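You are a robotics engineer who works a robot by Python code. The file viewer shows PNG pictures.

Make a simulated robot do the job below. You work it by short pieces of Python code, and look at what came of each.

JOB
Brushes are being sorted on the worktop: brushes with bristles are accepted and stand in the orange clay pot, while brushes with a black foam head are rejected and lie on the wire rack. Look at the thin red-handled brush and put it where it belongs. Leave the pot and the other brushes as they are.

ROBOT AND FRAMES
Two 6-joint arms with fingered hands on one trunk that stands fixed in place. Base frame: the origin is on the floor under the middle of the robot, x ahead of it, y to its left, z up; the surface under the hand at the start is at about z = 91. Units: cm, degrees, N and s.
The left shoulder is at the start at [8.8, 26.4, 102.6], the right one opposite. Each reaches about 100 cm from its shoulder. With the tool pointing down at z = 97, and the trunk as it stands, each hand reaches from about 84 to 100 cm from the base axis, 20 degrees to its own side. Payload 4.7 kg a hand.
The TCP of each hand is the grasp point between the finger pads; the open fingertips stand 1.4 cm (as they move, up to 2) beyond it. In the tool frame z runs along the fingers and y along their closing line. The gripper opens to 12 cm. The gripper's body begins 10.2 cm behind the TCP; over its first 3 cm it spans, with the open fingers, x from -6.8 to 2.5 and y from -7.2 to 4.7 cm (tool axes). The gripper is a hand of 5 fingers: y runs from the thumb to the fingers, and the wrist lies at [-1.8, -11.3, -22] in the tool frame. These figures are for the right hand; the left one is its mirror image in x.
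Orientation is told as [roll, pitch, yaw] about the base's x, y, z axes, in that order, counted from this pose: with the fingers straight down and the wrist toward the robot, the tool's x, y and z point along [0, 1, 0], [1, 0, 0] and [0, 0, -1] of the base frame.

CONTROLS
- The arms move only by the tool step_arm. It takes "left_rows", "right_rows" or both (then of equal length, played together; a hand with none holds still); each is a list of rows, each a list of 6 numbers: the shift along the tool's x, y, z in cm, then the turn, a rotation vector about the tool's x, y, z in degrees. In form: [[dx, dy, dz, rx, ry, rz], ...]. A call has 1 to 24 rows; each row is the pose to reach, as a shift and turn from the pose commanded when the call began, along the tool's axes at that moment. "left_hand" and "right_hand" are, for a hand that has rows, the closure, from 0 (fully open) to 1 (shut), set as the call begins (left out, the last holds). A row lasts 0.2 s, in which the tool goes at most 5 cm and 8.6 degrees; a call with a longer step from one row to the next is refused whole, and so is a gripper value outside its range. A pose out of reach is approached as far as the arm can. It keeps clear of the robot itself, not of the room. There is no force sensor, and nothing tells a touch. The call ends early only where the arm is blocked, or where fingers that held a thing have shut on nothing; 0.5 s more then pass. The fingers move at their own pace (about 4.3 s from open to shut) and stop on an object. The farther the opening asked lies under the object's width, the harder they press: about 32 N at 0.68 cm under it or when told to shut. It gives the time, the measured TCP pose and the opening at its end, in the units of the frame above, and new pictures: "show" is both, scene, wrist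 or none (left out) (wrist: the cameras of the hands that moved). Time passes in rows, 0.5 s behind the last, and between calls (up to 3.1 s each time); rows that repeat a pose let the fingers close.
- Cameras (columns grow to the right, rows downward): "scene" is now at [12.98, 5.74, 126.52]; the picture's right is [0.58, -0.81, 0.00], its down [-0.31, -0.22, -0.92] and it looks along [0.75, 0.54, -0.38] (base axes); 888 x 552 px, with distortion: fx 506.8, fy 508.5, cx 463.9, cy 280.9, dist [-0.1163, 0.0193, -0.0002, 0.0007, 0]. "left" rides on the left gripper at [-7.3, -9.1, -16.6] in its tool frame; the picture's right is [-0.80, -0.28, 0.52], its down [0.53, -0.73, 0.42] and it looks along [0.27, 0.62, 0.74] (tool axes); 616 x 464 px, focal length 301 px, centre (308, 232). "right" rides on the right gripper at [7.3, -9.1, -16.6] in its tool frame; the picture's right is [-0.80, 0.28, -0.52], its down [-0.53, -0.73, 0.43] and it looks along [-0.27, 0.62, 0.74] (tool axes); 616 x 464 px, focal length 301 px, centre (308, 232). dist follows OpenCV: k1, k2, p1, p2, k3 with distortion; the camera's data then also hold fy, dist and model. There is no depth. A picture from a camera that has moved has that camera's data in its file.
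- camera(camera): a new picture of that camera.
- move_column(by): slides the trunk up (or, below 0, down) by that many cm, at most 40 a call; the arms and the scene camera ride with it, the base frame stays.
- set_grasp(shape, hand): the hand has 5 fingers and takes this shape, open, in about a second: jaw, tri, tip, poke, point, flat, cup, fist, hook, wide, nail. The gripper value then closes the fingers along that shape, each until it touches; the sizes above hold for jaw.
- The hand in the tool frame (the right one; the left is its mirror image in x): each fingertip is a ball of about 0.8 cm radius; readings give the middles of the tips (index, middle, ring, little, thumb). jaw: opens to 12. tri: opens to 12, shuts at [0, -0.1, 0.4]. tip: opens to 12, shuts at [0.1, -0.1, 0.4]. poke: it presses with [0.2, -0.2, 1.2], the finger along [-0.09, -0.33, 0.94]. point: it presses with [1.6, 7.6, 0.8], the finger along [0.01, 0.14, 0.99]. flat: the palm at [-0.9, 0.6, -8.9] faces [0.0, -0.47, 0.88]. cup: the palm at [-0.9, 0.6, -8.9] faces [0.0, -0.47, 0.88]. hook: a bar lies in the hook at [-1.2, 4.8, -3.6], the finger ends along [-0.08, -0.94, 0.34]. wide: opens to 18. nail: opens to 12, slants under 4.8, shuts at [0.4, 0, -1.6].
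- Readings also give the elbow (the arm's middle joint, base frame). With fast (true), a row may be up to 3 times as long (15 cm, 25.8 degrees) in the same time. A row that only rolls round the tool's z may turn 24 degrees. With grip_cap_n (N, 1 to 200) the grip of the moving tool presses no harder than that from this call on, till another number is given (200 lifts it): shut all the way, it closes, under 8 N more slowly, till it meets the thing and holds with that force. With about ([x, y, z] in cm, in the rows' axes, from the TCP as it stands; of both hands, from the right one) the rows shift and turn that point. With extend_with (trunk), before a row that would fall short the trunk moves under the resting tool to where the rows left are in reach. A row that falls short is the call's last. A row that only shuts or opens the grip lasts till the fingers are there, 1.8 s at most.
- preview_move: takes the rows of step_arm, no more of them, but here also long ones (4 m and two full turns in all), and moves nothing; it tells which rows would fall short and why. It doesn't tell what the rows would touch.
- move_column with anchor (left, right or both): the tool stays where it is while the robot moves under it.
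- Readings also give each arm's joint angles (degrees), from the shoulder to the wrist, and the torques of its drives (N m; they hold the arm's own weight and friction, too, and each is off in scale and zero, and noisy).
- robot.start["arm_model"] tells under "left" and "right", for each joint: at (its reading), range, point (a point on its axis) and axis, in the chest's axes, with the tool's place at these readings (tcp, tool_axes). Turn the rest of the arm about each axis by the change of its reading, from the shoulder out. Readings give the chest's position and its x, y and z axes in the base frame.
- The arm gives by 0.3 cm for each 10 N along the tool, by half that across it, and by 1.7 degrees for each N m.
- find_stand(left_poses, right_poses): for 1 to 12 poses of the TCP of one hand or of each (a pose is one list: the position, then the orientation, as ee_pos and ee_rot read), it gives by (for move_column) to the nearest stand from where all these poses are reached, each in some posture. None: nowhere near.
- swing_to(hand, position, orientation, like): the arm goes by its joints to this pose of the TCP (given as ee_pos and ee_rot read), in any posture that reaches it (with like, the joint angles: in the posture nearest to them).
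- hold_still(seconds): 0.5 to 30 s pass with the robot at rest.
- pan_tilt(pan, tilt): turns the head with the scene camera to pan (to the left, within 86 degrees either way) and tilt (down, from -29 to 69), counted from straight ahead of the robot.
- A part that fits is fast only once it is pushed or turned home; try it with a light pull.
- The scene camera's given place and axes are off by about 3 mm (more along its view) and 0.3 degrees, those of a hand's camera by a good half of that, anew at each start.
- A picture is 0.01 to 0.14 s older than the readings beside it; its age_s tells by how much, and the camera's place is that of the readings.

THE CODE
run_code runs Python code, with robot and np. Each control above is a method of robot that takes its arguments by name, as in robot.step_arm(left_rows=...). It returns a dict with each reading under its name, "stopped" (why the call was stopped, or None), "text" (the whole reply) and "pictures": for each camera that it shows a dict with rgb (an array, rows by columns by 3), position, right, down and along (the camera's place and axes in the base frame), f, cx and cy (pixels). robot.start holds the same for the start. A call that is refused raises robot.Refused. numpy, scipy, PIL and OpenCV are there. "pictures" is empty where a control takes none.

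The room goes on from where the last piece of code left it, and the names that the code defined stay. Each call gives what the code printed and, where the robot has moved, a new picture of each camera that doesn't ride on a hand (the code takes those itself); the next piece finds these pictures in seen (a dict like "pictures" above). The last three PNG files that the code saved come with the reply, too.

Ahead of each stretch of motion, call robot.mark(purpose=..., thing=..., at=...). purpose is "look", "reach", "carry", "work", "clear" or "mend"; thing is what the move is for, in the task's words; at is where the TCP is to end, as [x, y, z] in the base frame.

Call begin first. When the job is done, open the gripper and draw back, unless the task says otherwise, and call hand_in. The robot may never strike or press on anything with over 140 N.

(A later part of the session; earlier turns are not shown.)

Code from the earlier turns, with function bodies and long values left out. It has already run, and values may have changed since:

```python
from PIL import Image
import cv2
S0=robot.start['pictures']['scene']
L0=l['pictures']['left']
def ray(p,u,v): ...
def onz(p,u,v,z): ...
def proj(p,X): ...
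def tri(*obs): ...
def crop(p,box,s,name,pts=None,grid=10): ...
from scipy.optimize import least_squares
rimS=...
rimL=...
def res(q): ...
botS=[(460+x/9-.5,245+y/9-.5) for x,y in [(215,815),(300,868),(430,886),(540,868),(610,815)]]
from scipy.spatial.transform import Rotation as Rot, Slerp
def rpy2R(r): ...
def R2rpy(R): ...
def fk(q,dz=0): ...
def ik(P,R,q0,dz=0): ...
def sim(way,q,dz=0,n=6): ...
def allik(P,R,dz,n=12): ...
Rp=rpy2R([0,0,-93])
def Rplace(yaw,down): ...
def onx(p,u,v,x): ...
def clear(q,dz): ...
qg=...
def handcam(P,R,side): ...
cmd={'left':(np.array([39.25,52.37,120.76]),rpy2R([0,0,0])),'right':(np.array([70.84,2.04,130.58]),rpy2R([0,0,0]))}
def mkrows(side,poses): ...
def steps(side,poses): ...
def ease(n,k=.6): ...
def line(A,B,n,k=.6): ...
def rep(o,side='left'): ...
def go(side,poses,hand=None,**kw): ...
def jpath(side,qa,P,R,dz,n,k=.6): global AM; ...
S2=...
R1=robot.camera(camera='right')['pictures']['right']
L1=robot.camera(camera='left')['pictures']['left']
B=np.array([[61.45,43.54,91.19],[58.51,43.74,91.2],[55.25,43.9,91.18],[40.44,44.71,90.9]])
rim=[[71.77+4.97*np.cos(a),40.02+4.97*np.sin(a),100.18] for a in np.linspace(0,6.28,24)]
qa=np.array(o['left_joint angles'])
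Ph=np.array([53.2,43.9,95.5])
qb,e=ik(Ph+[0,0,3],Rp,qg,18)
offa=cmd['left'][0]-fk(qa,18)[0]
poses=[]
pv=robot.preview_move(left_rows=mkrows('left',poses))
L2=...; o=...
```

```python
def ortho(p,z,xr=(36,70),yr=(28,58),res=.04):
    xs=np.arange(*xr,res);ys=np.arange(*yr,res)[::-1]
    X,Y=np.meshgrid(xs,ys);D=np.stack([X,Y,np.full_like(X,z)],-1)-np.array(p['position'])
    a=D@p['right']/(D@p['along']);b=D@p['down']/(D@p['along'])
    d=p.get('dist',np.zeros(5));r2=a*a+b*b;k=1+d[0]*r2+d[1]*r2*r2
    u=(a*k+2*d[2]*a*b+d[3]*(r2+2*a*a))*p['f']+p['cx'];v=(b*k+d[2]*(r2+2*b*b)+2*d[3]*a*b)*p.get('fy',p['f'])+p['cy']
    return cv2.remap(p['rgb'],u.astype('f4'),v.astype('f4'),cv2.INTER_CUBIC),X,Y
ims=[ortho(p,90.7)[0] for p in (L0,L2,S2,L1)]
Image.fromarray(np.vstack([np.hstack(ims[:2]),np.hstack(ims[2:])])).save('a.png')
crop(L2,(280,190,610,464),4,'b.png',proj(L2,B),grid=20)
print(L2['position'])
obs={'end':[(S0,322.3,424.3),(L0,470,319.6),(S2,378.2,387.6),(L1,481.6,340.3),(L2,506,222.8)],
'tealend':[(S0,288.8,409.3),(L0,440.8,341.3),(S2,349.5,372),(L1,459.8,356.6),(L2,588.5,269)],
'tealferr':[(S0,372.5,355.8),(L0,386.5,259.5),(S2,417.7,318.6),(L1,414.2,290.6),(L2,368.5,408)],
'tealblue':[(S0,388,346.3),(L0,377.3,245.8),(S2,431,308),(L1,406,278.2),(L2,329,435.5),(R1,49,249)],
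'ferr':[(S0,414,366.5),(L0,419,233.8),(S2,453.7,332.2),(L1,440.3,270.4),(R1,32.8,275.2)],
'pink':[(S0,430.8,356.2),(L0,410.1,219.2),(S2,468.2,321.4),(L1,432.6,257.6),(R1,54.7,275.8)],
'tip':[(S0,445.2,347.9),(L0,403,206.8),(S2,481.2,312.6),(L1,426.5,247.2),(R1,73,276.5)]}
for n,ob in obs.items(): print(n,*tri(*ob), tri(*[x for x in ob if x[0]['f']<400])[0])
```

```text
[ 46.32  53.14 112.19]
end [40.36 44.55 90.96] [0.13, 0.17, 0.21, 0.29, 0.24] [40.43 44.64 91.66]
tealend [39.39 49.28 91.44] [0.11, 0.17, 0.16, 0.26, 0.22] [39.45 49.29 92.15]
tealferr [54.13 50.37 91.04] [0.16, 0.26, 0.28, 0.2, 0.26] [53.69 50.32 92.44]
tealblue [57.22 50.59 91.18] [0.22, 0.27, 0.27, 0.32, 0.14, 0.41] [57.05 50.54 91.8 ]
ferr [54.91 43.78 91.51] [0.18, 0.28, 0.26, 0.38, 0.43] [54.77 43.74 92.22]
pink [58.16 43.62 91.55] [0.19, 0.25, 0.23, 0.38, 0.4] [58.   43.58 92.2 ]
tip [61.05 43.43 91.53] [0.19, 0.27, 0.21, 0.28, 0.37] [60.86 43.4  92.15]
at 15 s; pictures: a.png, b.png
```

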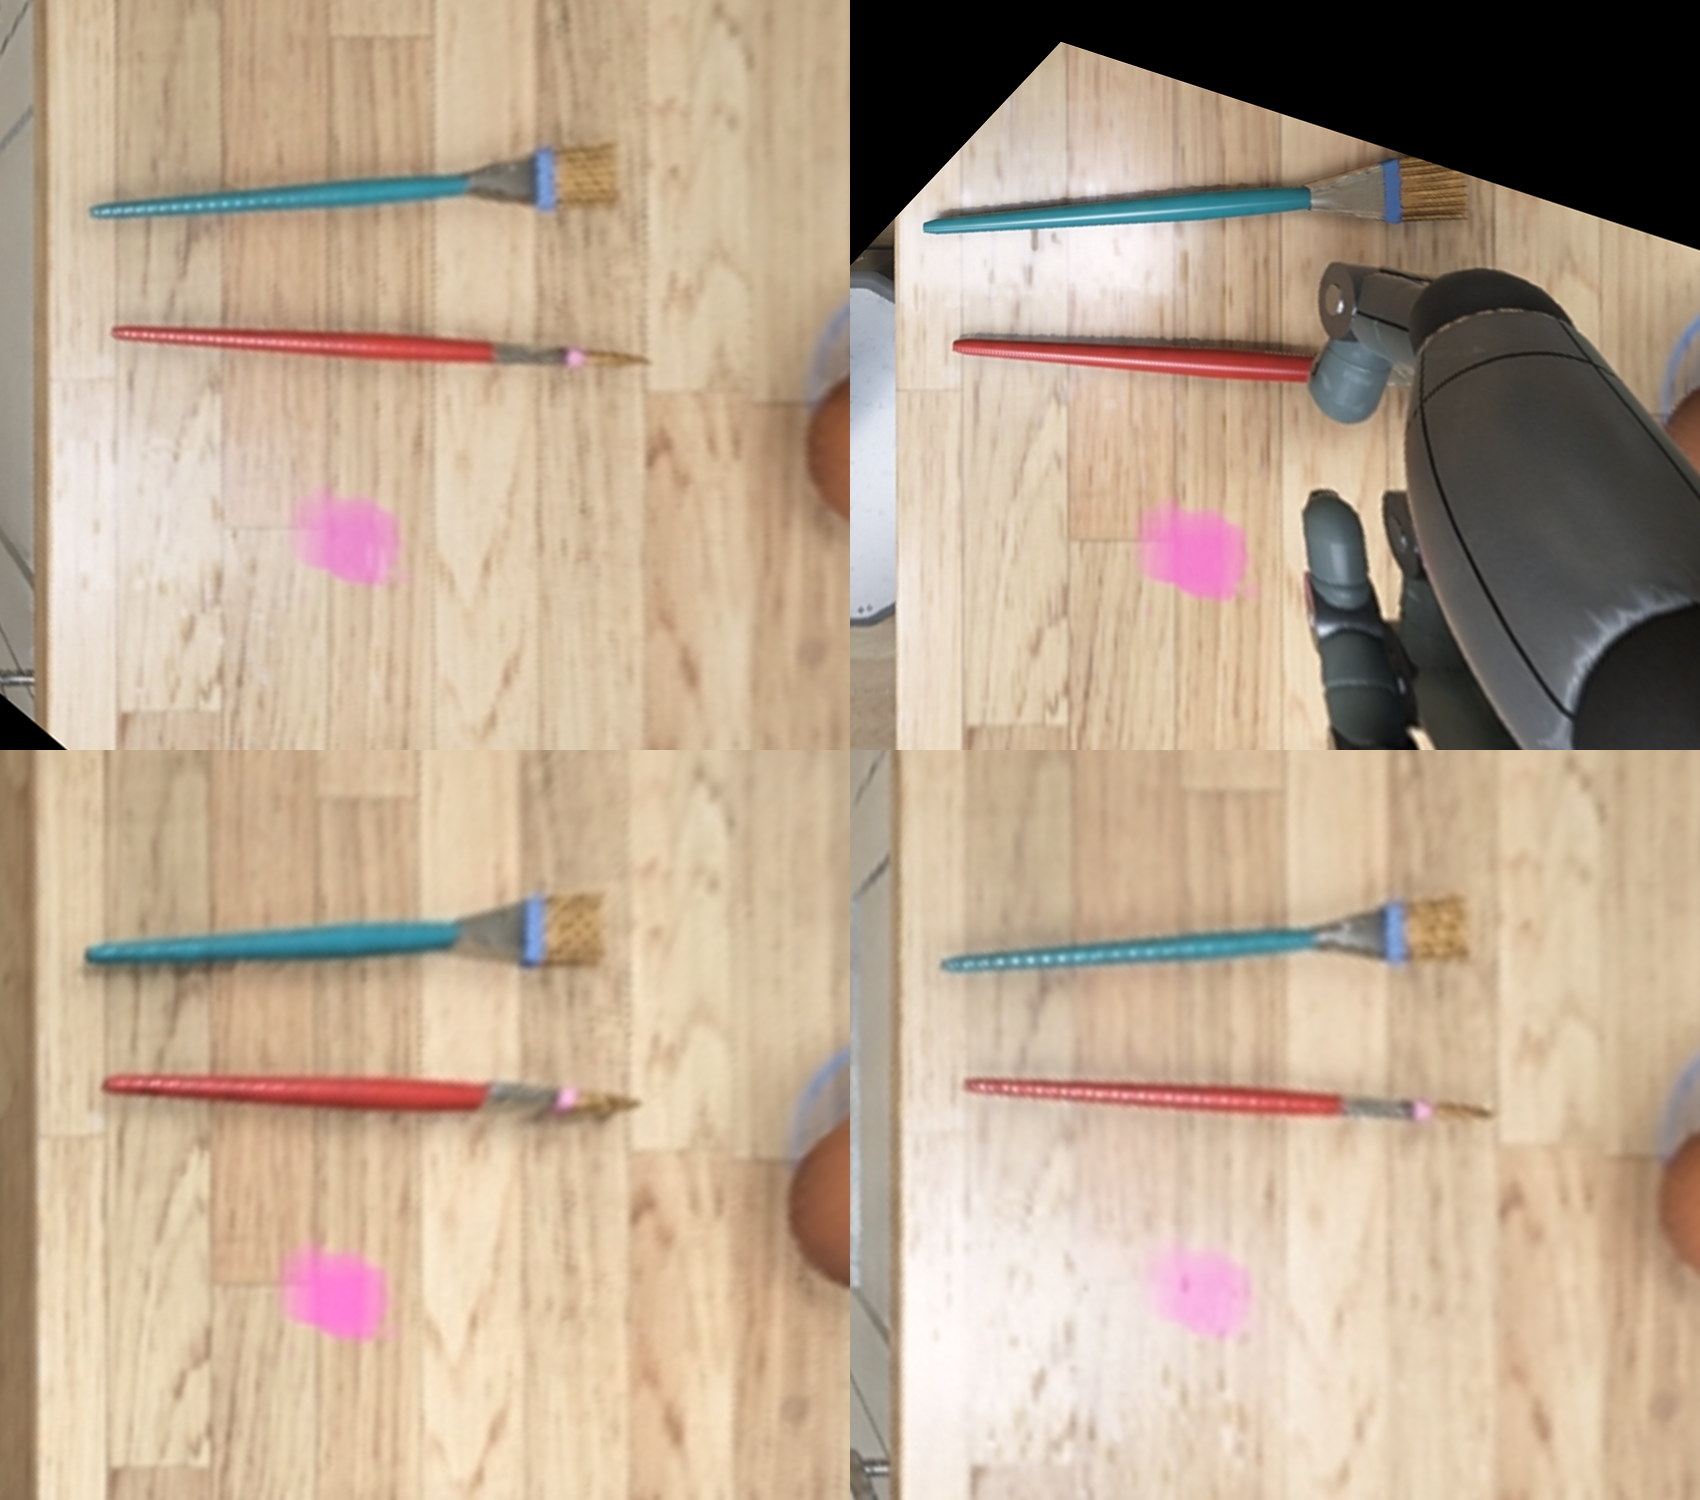

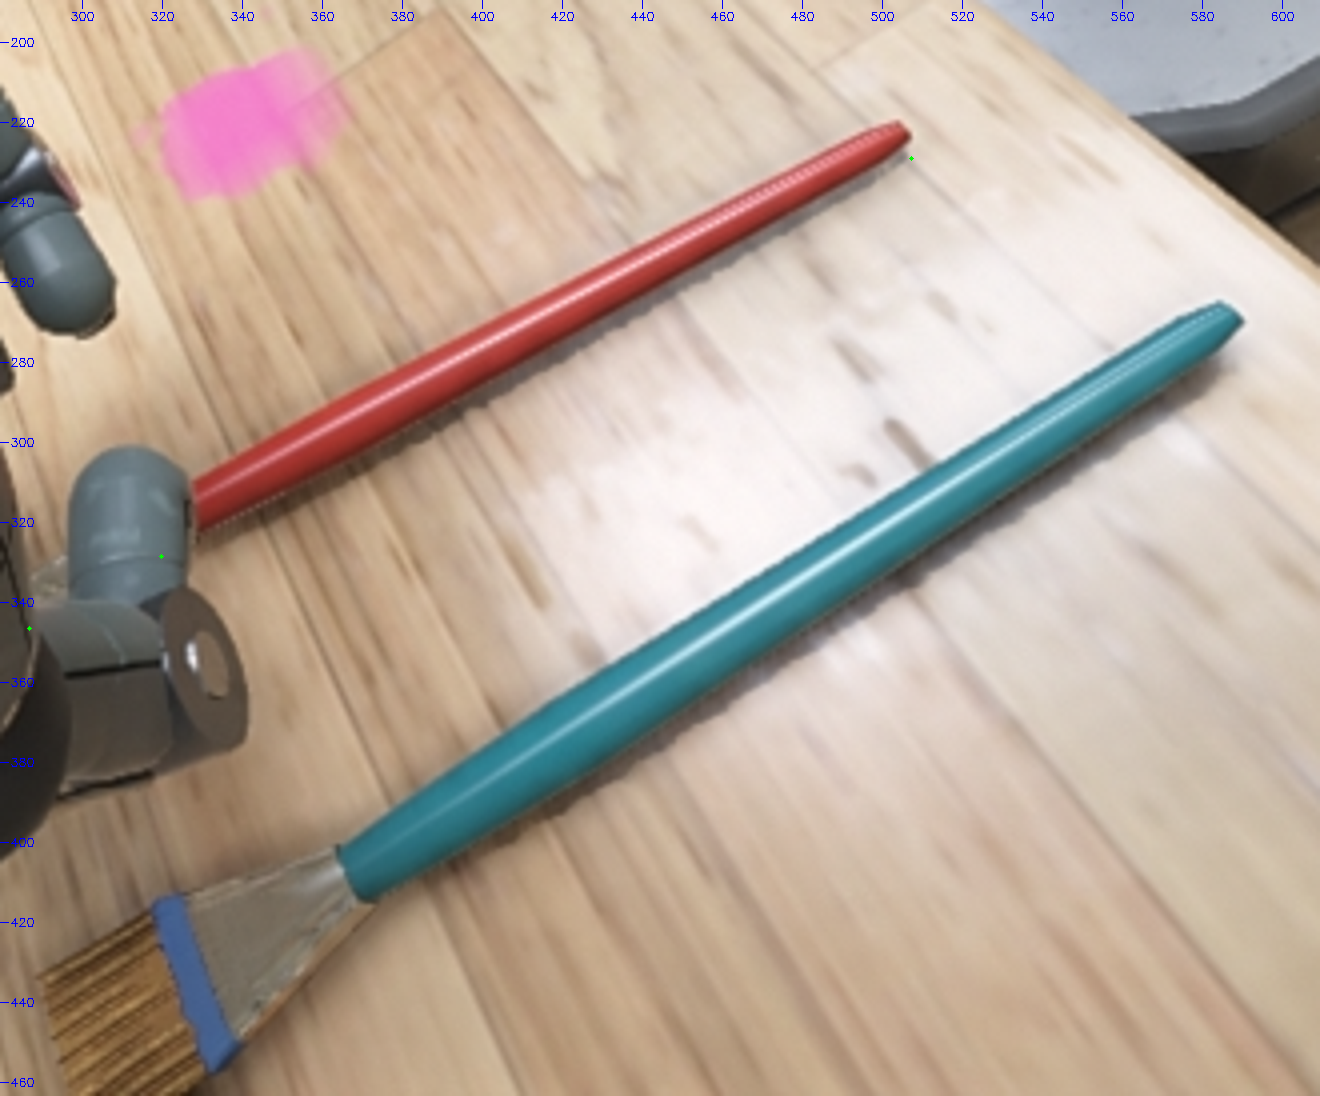

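```python
views=[('S',S0),('S',S2),('L',L0),('L',L1),('L',L2),('R',R1)]
def hp(im):
    g=cv2.cvtColor(im,cv2.COLOR_RGB2GRAY).astype('f4'); return cv2.GaussianBlur(g,(0,0),1.5)-cv2.GaussianBlur(g,(0,0),10)
xr,yr,rs=(38,70),(15,62),.05
O=[ortho(p,91,xr,yr,rs) for _,p in views]; H=[hp(x[0]) for x in O]; X,Y=O[0][1:]
feats=[];w=40;sr=22
for i in range(w+sr,X.shape[0]-w-sr,40):
    for j in range(w+sr,X.shape[1]-w-sr,40):
        x,y=X[i,j],Y[i,j]
        if (x<64 and 40.5<y<54.5) or (x>47 and y<30) or (x>64 and 32<y<58): continue
        T=H[2][i-w:i+w,j-w:j+w]; ob=[(2,*proj(L0,[x,y,91])[0])]
        for k in (0,1,3,4,5):
            m=cv2.matchTemplate(H[k][i-w-sr:i+w+sr,j-w-sr:j+w+sr],T,cv2.TM_CCOEFF_NORMED)
            a,b=np.unravel_index(m.argmax(),m.shape)
            if m[a,b]>.62 and 3<a<2*sr-3 and 3<b<2*sr-3 and m[a,b]-max(m[a-3,b],m[a+3,b])>.02:
                da=.5*(m[a-1,b]-m[a+1,b])/(m[a-1,b]-2*m[a,b]+m[a+1,b]);db=.5*(m[a,b-1]-m[a,b+1])/(m[a,b-1]-2*m[a,b]+m[a,b+1])
                ob.append((k,*proj(views[k][1],[x+(b+db-sr)*rs,y-(a+da-sr)*rs,91])[0]))
        if len(ob)>=3: feats.append(((x,y),ob))
print(len(feats),np.bincount([k for _,ob in feats for k,_,_ in ob]))
def adj(p,m,e=np.zeros(6)):
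    A=np.array([p['right'],p['down'],p['along']]).T; q=dict(p); m=m+e
    q['position']=np.array(p['position'])+A@m[:3]; A2=A@Rot.from_rotvec(m[3:],degrees=True).as_matrix()
    q['right'],q['down'],q['along']=A2.T; return q
names=list(obs); vi={id(p):k for k,(_,p) in enumerate(views)}
allob=[(n,k,u,v) for n,(_,ob) in enumerate(feats) for k,u,v in ob]+[(len(feats)+n,vi[id(p)],u,v) for n,nm in enumerate(names) for p,u,v in obs[nm]]
allob=np.array(allob); nf=len(feats)
def unpack(x):
    M=dict(zip('SLR',x[:18].reshape(3,6)));E=x[18:54].reshape(6,6);z=x[54]
    P=np.r_[np.c_[x[55:55+2*nf].reshape(-1,2),np.full(nf,z)],x[55+2*nf:].reshape(-1,3)];return M,E,z,P
def rb(x):
    M,E,z,P=unpack(x);r_=[M['S']/[.3,.3,.5,.3,.3,.3],M['L']/.17,M['R']/.17,(E/[.07,.07,.07,.08,.08,.08]).ravel()]
    for k,(c,p) in enumerate(views):
        s_=allob[allob[:,1]==k]; r_.append(((proj(adj(p,M[c],E[k]),P[s_[:,0].astype(int)])-s_[:,2:])/.5).ravel())
    return np.concatenate(r_)
x0=np.r_[np.zeros(54),91,np.array([f[0] for f in feats]).ravel(),np.array([tri(*obs[n])[0] for n in names]).ravel()]
sb=least_squares(rb,x0,loss='soft_l1',f_scale=2)
M,E,zt,PP=unpack(sb.x);print(M,E,'z',zt,'sd',np.sqrt(np.linalg.inv(sb.jac.T@sb.jac)[54,54]),np.std(sb.fun));print(dict(zip(names,PP[nf:])))
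```

```text
88 [79 86 88 87 32 27]
{'S': array([-0.05, -0.13, -0.14,  0.23,  0.1 , -0.03]), 'L': array([-0.02,  0.05, -0.05,  0.02,  0.2 , -0.02]), 'R': array([ 0.02, -0.  ,  0.21, -0.  ,  0.11, -0.11])} [[ 0.   -0.01 -0.    0.01 -0.    0.  ]
 [-0.01  0.01  0.    0.01  0.01 -0.01]
 [ 0.   -0.03 -0.05  0.01  0.03 -0.05]
 [-0.02  0.03  0.   -0.08 -0.04 -0.03]
 [ 0.01  0.01  0.04  0.07  0.05  0.07]
 [ 0.   -0.    0.03 -0.    0.02 -0.02]] z 90.98931293468404 sd 0.1790107210995347 0.24202207227828912
{'end': array([40.29, 44.53, 91.3 ]), 'tealend': array([39.32, 49.26, 91.8 ]), 'tealferr': array([53.9 , 50.24, 91.56]), 'tealblue': array([57.22, 50.54, 91.38]), 'ferr': array([54.9 , 43.65, 91.83]), 'pink': array([58.13, 43.49, 91.88]), 'tip': array([61.02, 43.28, 91.88])}
at 15 s; pictures: none, as the robot has not moved
```

```python
robot.mark(purpose="reach",thing="thin red-handled brush",at=[53.3,43.8,90.1])
Pg=np.array([53.3,43.82,90.12])
o=go('left',line(cmd['left'],(Pg,Rp),7,.9),show='both')
L3=o['pictures']['left']; S4=o['pictures']['scene']
def tips(o):
    return np.array(o['left_ee_pos'])+np.array(o['left_fingertips'])@rpy2R(o['left_ee_rot']).T
print(tips(o)[[0,4]])
crop(L3,(220,190,420,400),5,'a.png',proj(adj(L3,M['L']),tips(o)[[0,4]]),grid=20)
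crop(S4,(380,270,500,390),8,'b.png',proj(adj(S4,M['S']),tips(o)[[0,4]]))
```

```text
stopped None
clock 16.7
left_ee_pos [53.09, 43.61, 90.39]
left_ee_rot [-0.4, -0.1, -92.9]
left_gripper_width 2.34
left_fingertips [[-0.22, 1.99, -1.54], [0.99, -0.47, -5.49], [2.98, -0.87, -6.49], [4.3, -0.91, -7.46], [-0.3, -2.07, -1.73]]
left_joint angles [25.6, 53.1, 0.0, 96.7, 95.4, -105.9, -64.0]
left_joint torques [16.64, 18.57, 0.07, 4.39, 1.0, 0.73, 0.05]
left_elbow [25.74, 59.42, 98.97]
chest position [0.52, 0.31, 119.78]
[[52.78 41.64 91.93]
 [52.91 45.69 92.12]]
at 17 s; pictures: scene, a.png, b.png
```

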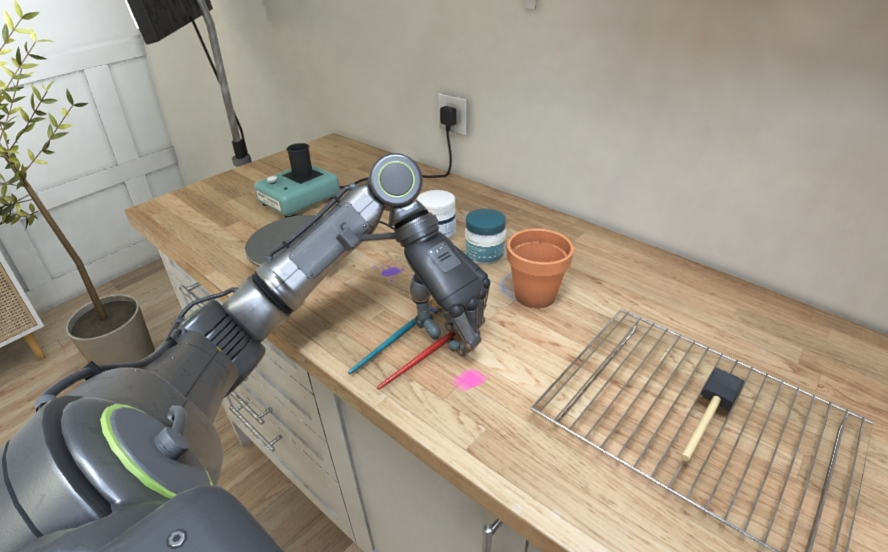

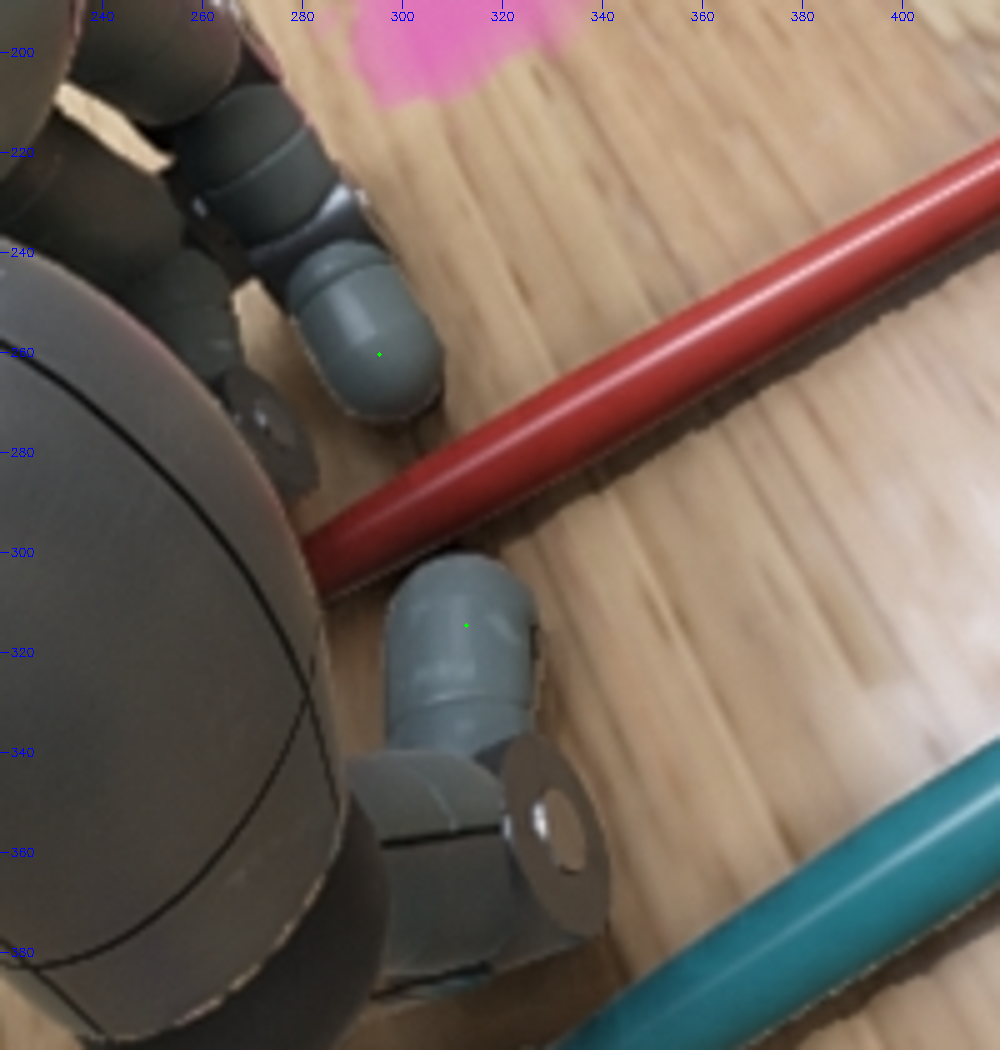

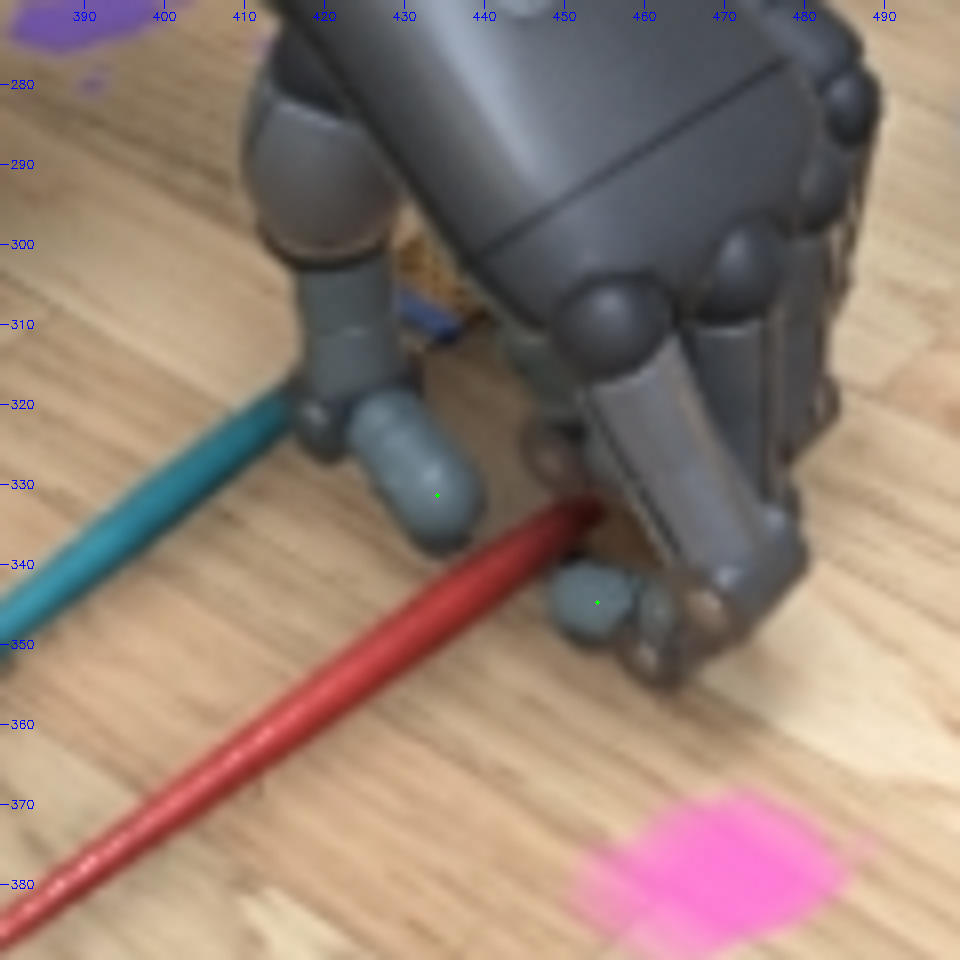

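```python
Pg=np.array([53.3,43.87,89.85])
o=go('left',[(Pg,Rp)],show='wrist')
print(tips(o)[[0,4]])
L4=o['pictures']['left']
crop(L4,(220,190,420,400),5,'a.png',proj(adj(L4,M['L']),tips(o)[[0,4]]),grid=20)
```

```text
stopped None
clock 17.4
left_ee_pos [53.17, 43.58, 90.17]
left_ee_rot [-0.4, -0.1, -92.9]
left_gripper_width 2.35
left_fingertips [[-0.33, 2.02, -1.61], [0.99, -0.47, -5.49], [2.98, -0.87, -6.49], [4.3, -0.91, -7.46], [-0.3, -2.07, -1.73]]
left_joint angles [25.5, 53.0, 0.0, 96.5, 95.3, -105.8, -64.2]
left_joint torques [14.61, 19.13, 0.08, 3.03, 0.36, 0.31, -0.12]
left_elbow [25.74, 59.42, 98.97]
chest position [0.47, 0.2, 119.66]
[[52.75 41.58 91.79]
 [52.99 45.66 91.9 ]]
at 17 s; pictures: scene, a.png
```

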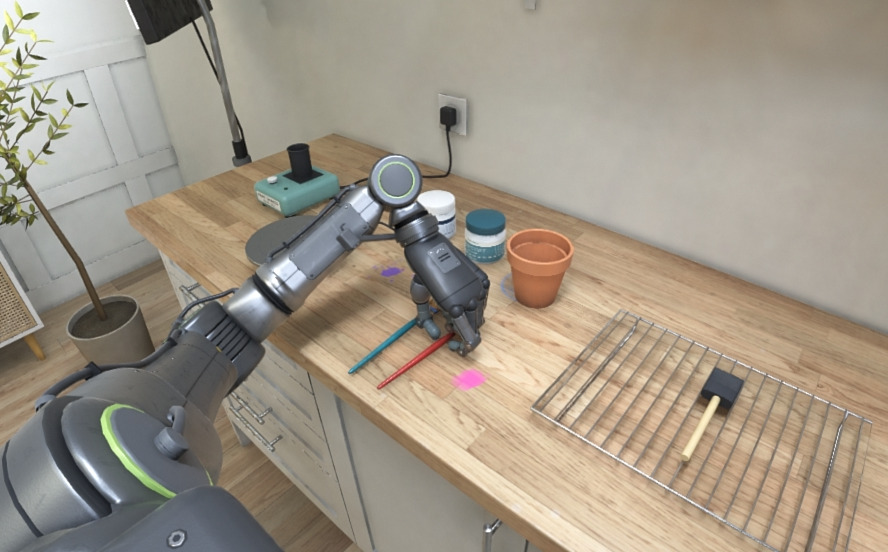

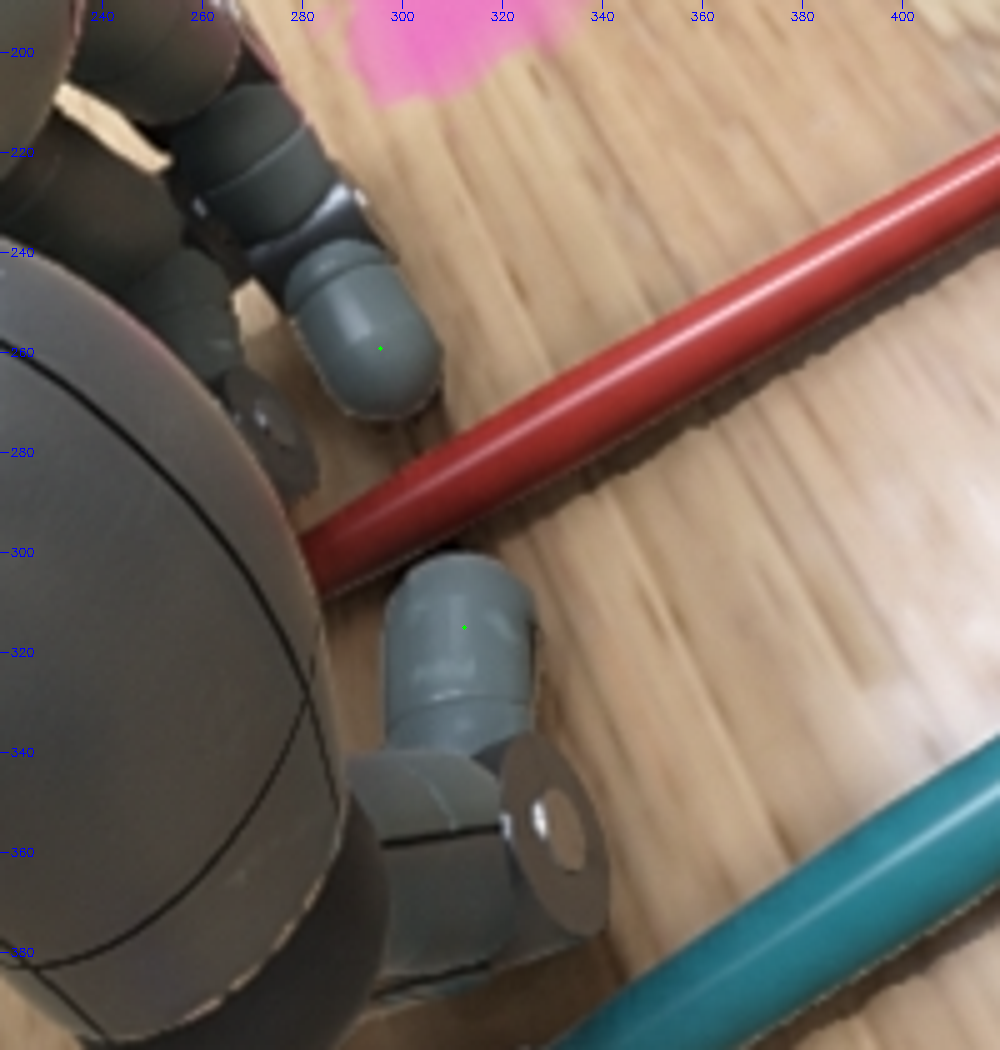

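```python
o=go('left',[(Pg,Rp)],hand=1.0,grip_cap_n=5,show='wrist')
print(tips(o)[[0,4]]); print(o['text'][:400])
L4=o['pictures']['left']
crop(L4,(220,190,420,400),5,'a.png',proj(adj(L4,M['L']),tips(o)[[0,4]]),grid=20)
```

```text
stopped None
clock 19.3
left_ee_pos [53.18, 43.61, 90.14]
left_ee_rot [0.1, -0.1, -92.9]
left_gripper_width 0.71
left_fingertips [[-0.44, 1.03, -1.64], [1.06, -0.57, -6.36], [2.91, -0.87, -7.16], [4.28, -0.78, -7.93], [-0.34, -1.28, -1.67]]
left_joint angles [25.4, 53.2, 0.0, 96.8, 95.2, -105.5, -64.3]
left_joint torques [14.33, 18.62, -0.09, 3.6, 0.51, 0.08, 0.06]
left_elbow [25.73, 59.35, 98.53]
chest position [0.49, 0.21, 119.65]
[[52.69 42.61 91.78]
 [52.9  44.91 91.81]]
clock: 19.3
left_ee_pos: [53.18, 43.61, 90.14]
left_ee_rot: [0.1, -0.1, -92.9]
left_gripper_width: 0.71
left_shape: nail
left_fingertips: [[-0.44, 1.03, -1.64], [1.06, -0.57, -6.36], [2.91, -0.87, -7.16], [4.28, -0.78, -7.93], [-0.34, -1.28, -1.67]]
left_joint angles: [25.4, 53.2, 0.0, 96.8, 95.2, -105.5, -64.3]
left_joint torques: [14.33, 18.62, -0.09, 3.6, 0.51, 0.08, 0.06]
left_elbow: [25.73, 5
at 19 s; pictures: scene, a.png
```

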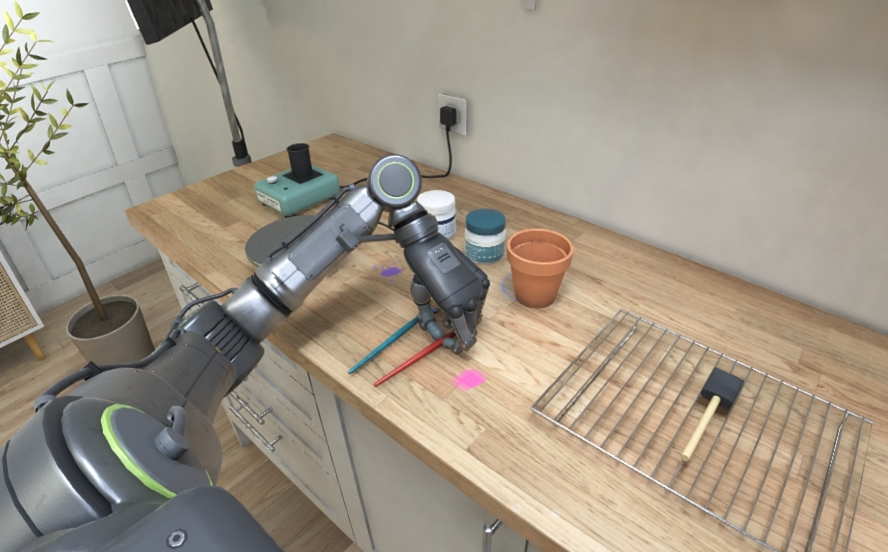

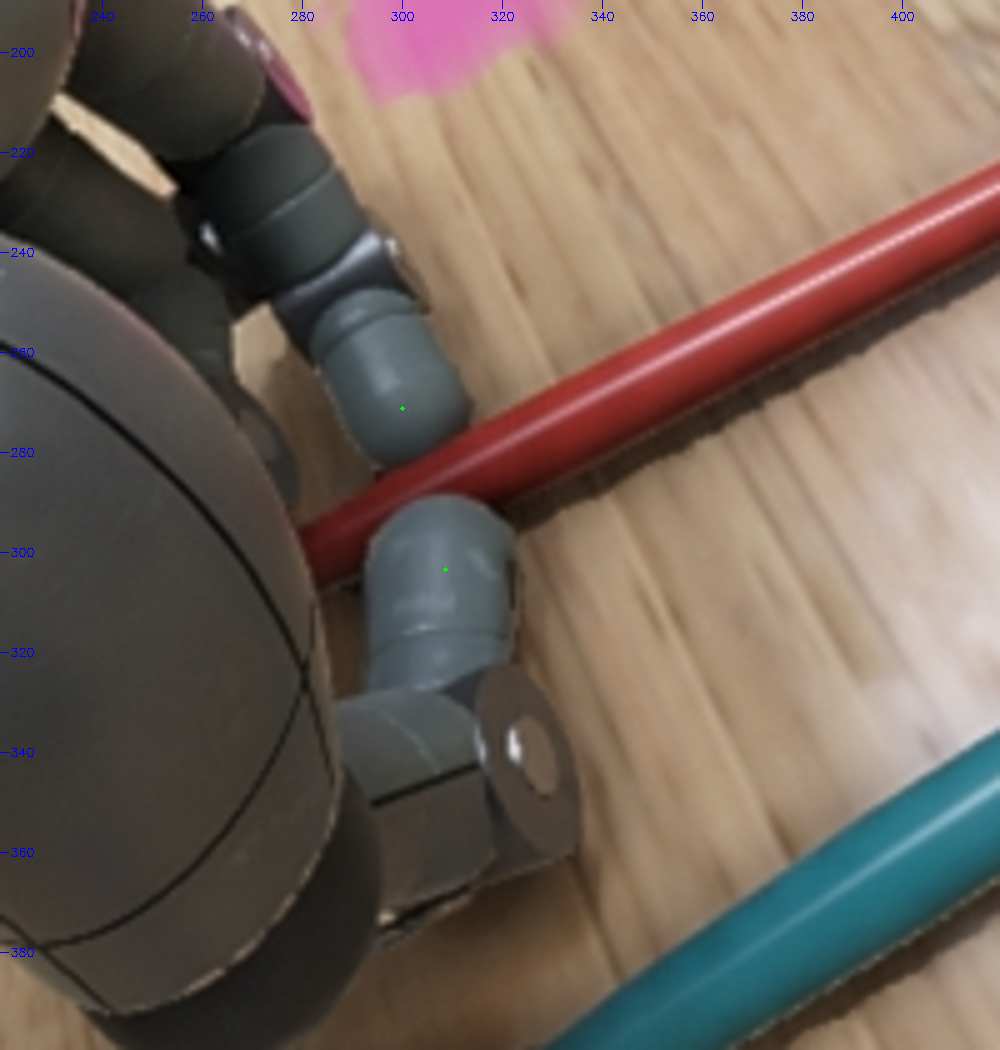

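```python
robot.mark(purpose="carry",thing="thin red-handled brush",at=[75,40,104])
o=go('left',[(Pg+[0,0,z],Rp) for z in (.7,1.5,2.3,3.1,3.9,4.8,5.8,6.8)],show='both')
L5=o['pictures']['left'];S5=o['pictures']['scene'];R5=robot.camera(camera='right')['pictures']['right']
crop(L5,(220,130,600,400),4,'a.png',grid=20)
crop(S5,(340,230,520,390),7,'b.png')
crop(R5,(0,180,180,320),7,'c.png')
```

```text
stopped None
clock 21.5
left_ee_pos [53.07, 43.71, 96.87]
left_ee_rot [0.1, 0.0, -93.0]
left_gripper_width 0.65
left_fingertips [[-0.44, 1.03, -1.64], [0.93, -0.46, -6.67], [3.05, -0.58, -7.57], [4.49, -0.82, -8.34], [-0.34, -1.28, -1.67]]
left_joint angles [30.2, 57.5, 0.0, 98.5, 101.6, -107.1, -58.3]
left_joint torques [17.56, 19.37, -0.14, 2.67, 1.07, 0.7, 0.01]
left_elbow [27.21, 60.8, 102.95]
chest position [0.56, 0.2, 119.78]
at 21 s; pictures: scene, a.png, b.png, c.png
```

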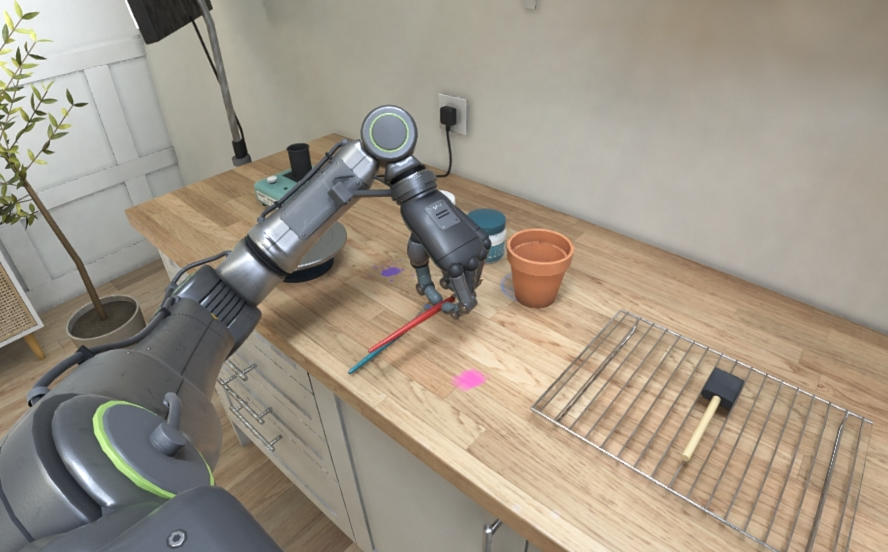

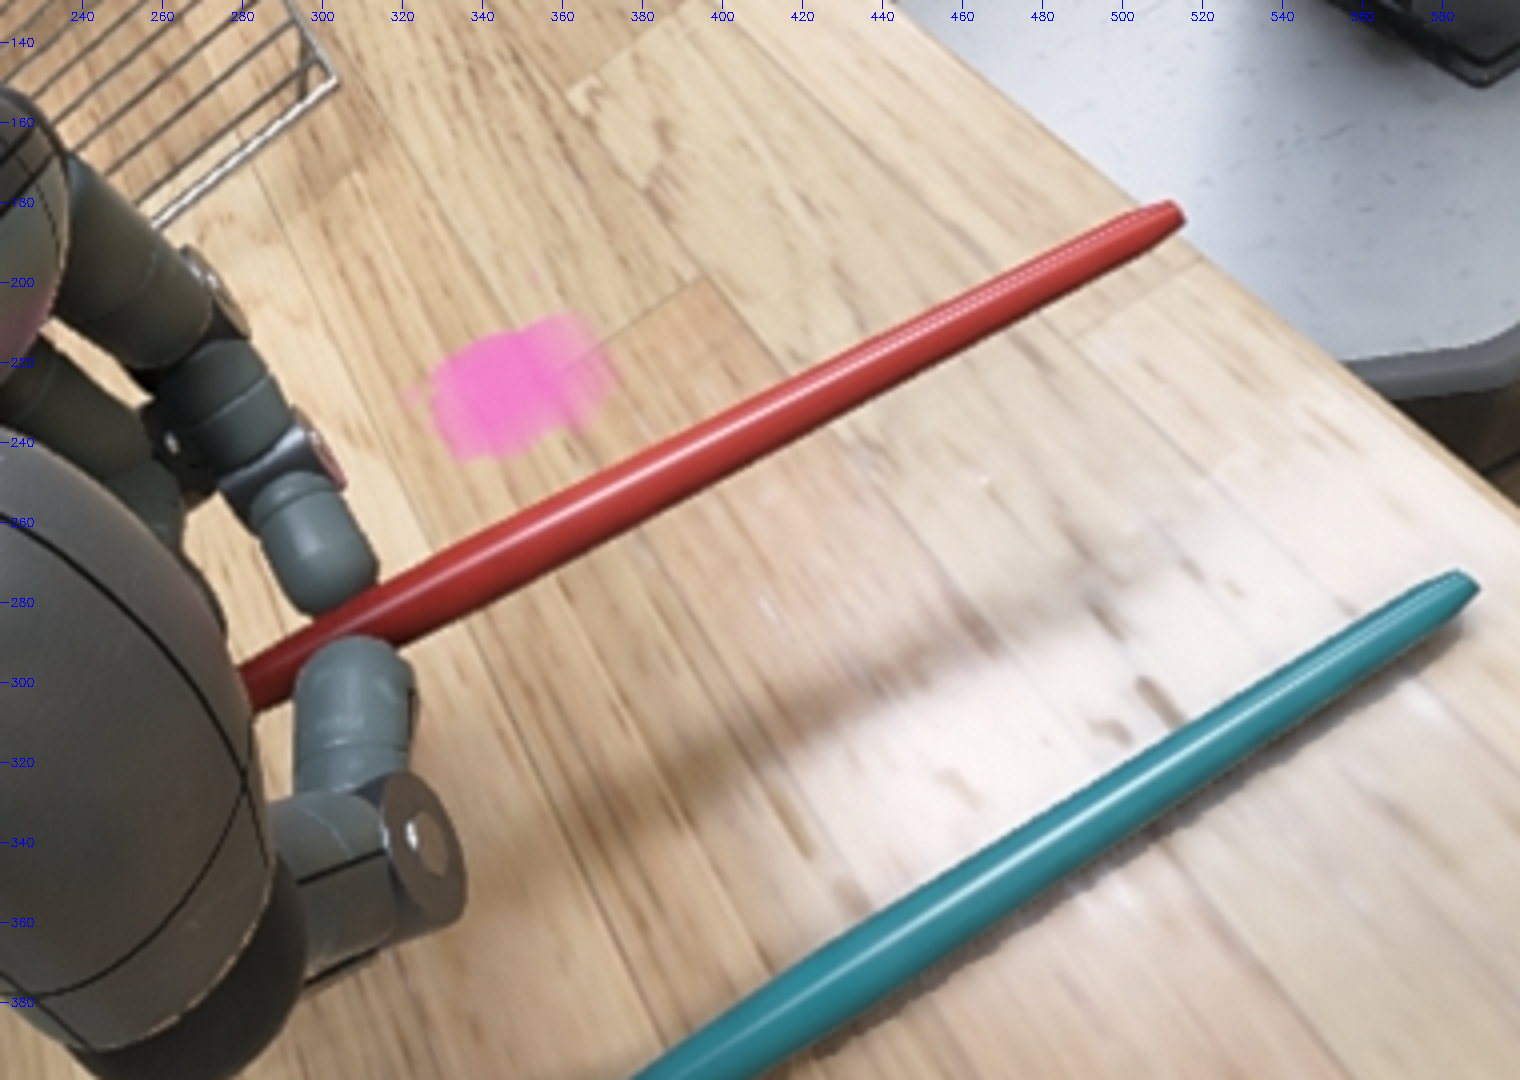

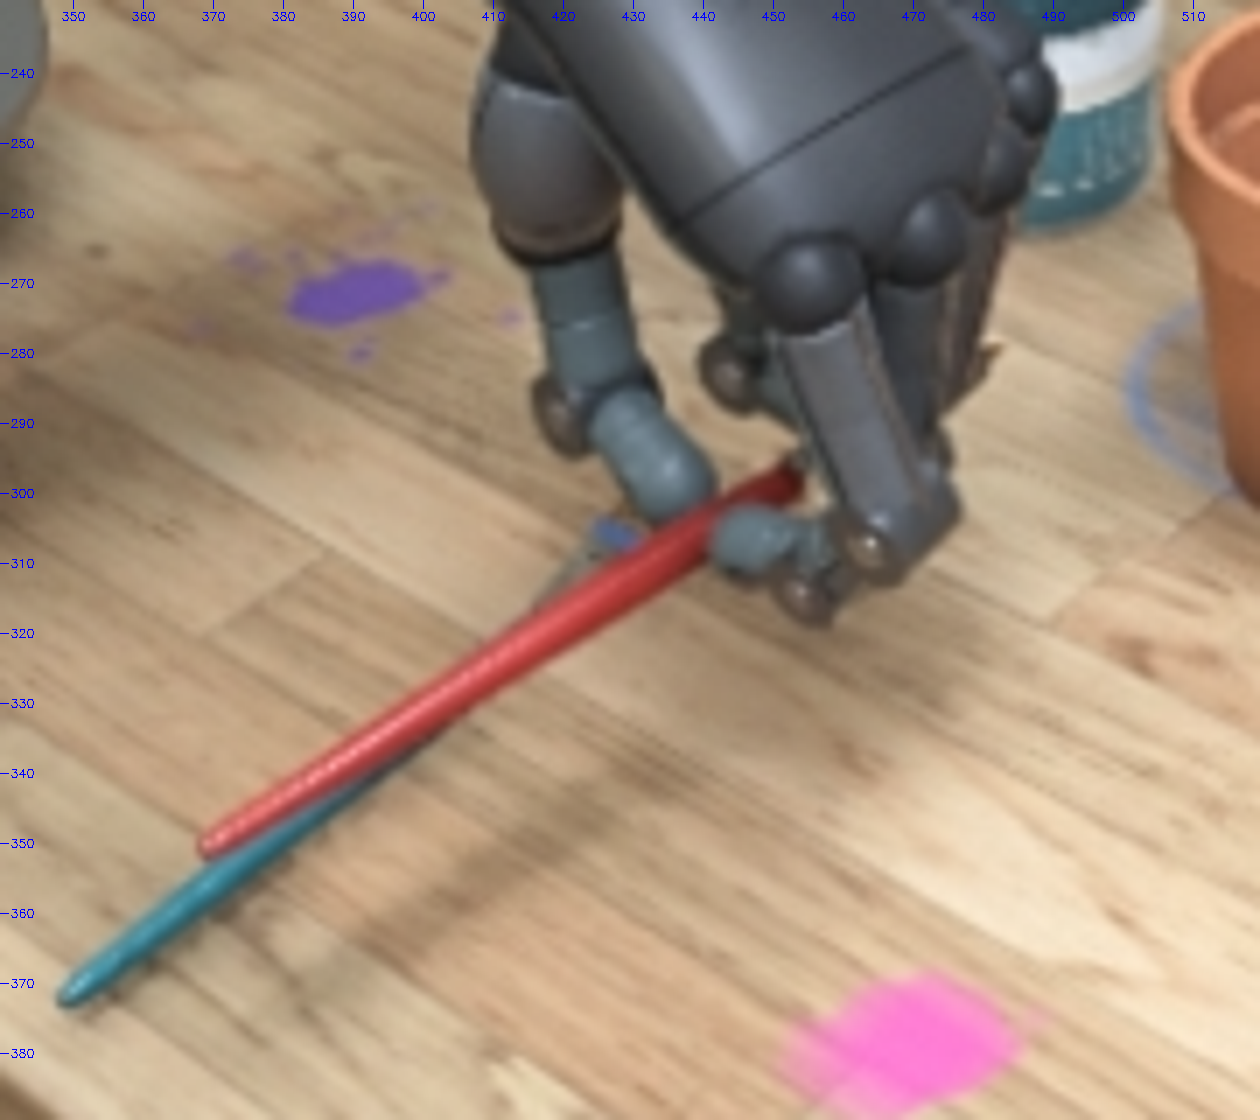

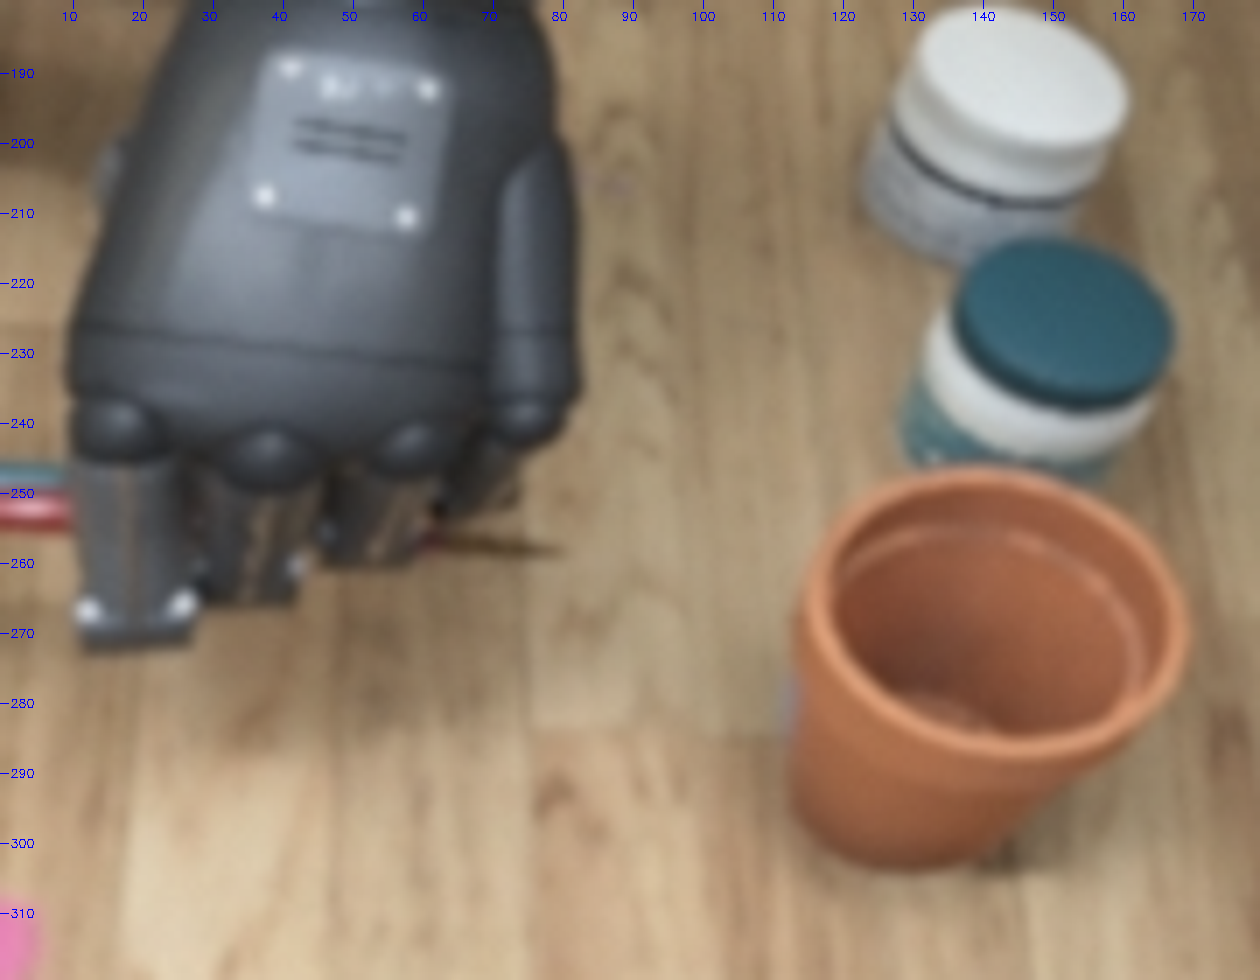

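```python
aS=lambda p:adj(p,M['S']);aL=lambda p:adj(p,M['L']);aR=lambda p:adj(p,M['R'])
def totool(o,X): return rpy2R(o['left_ee_rot']).T@(X-np.array(o['left_ee_pos']))
En,e1=tri((aL(L5),514,182.5),(aS(S5),369,350.6)); Tp,e2=tri((aS(S5),482.5,278.8),(aR(R5),80,258.5))
Et,Tt=totool(o,En),totool(o,Tp);print(En,e1,Tp,e2,Et,Tt,np.linalg.norm(En-Tp))
rimR=[(x/7-.5,220+y/7-.5) for x,y in [(820,300),(850,240),(910,205),(985,196),(1070,215),(1145,270),(1178,345),(1150,415),(1090,455),(1010,467),(915,438),(845,375)]]
rimS2=[(340+x/6-.5,220+y/6-.5) for x,y in [(1016,150),(1050,97),(1120,67),(1200,60),(1300,82),(1370,127),(1394,175),(1360,232),(1290,258),(1220,263),(1120,243),(1050,207)]]
sets=[(aS(S0),rimS),(aL(L0),rimL),(aR(R1),rimR),(aS(S2),rimS2)]
s=least_squares(lambda q:[np.linalg.norm(onz(p,u,v,q[2])[:2]-q[:2])-q[3] for p,pts in sets for u,v in pts],[70,40,101,5]);pot=s.x;print(pot,np.std(s.fun))
print('outer bottom r',[np.linalg.norm(onz(aS(S0),u,v,91)[:2]-pot[:2]).round(2) for u,v in botS])
# inner floor's far edge
fl=[(aL(L1),360+x/6-.5,170+y/6-.5) for x,y in[(295,190),(320,166),(350,157),(378,162)]]+[(aR(R5),x/7-.5,180+y/7-.5) for x,y in[(915,693),(960,702),(992,728)]]
for z in (91,91.5,92,92.5):print(z,[np.linalg.norm(onz(p,u,v,z)[:2]-pot[:2]).round(2) for p,u,v in fl])
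```

```text
[40.3  45.16 97.72] [0.03, 0.03] [60.92 43.02 98.55] [0.01, 0.01] [-12.82  -0.78  -0.87] [ 7.88  0.28 -1.67] 20.745006501227746
[ 71.17  39.81 100.83   4.9 ] 0.07112335378615407
outer bottom r [np.float64(3.39), np.float64(3.38), np.float64(3.36), np.float64(3.38), np.float64(3.41)]
91 [np.float64(3.33), np.float64(3.67), np.float64(3.67), np.float64(3.39), np.float64(3.52), np.float64(3.63), np.float64(3.44)]
91.5 [np.float64(3.0), np.float64(3.32), np.float64(3.34), np.float64(3.13), np.float64(3.16), np.float64(3.26), np.float64(3.11)]
92 [np.float64(2.68), np.float64(2.97), np.float64(3.02), np.float64(2.88), np.float64(2.82), np.float64(2.89), np.float64(2.78)]
92.5 [np.float64(2.36), np.float64(2.62), np.float64(2.71), np.float64(2.66), np.float64(2.48), np.float64(2.51), np.float64(2.46)]
at 21 s; pictures: none, as the robot has not moved
```

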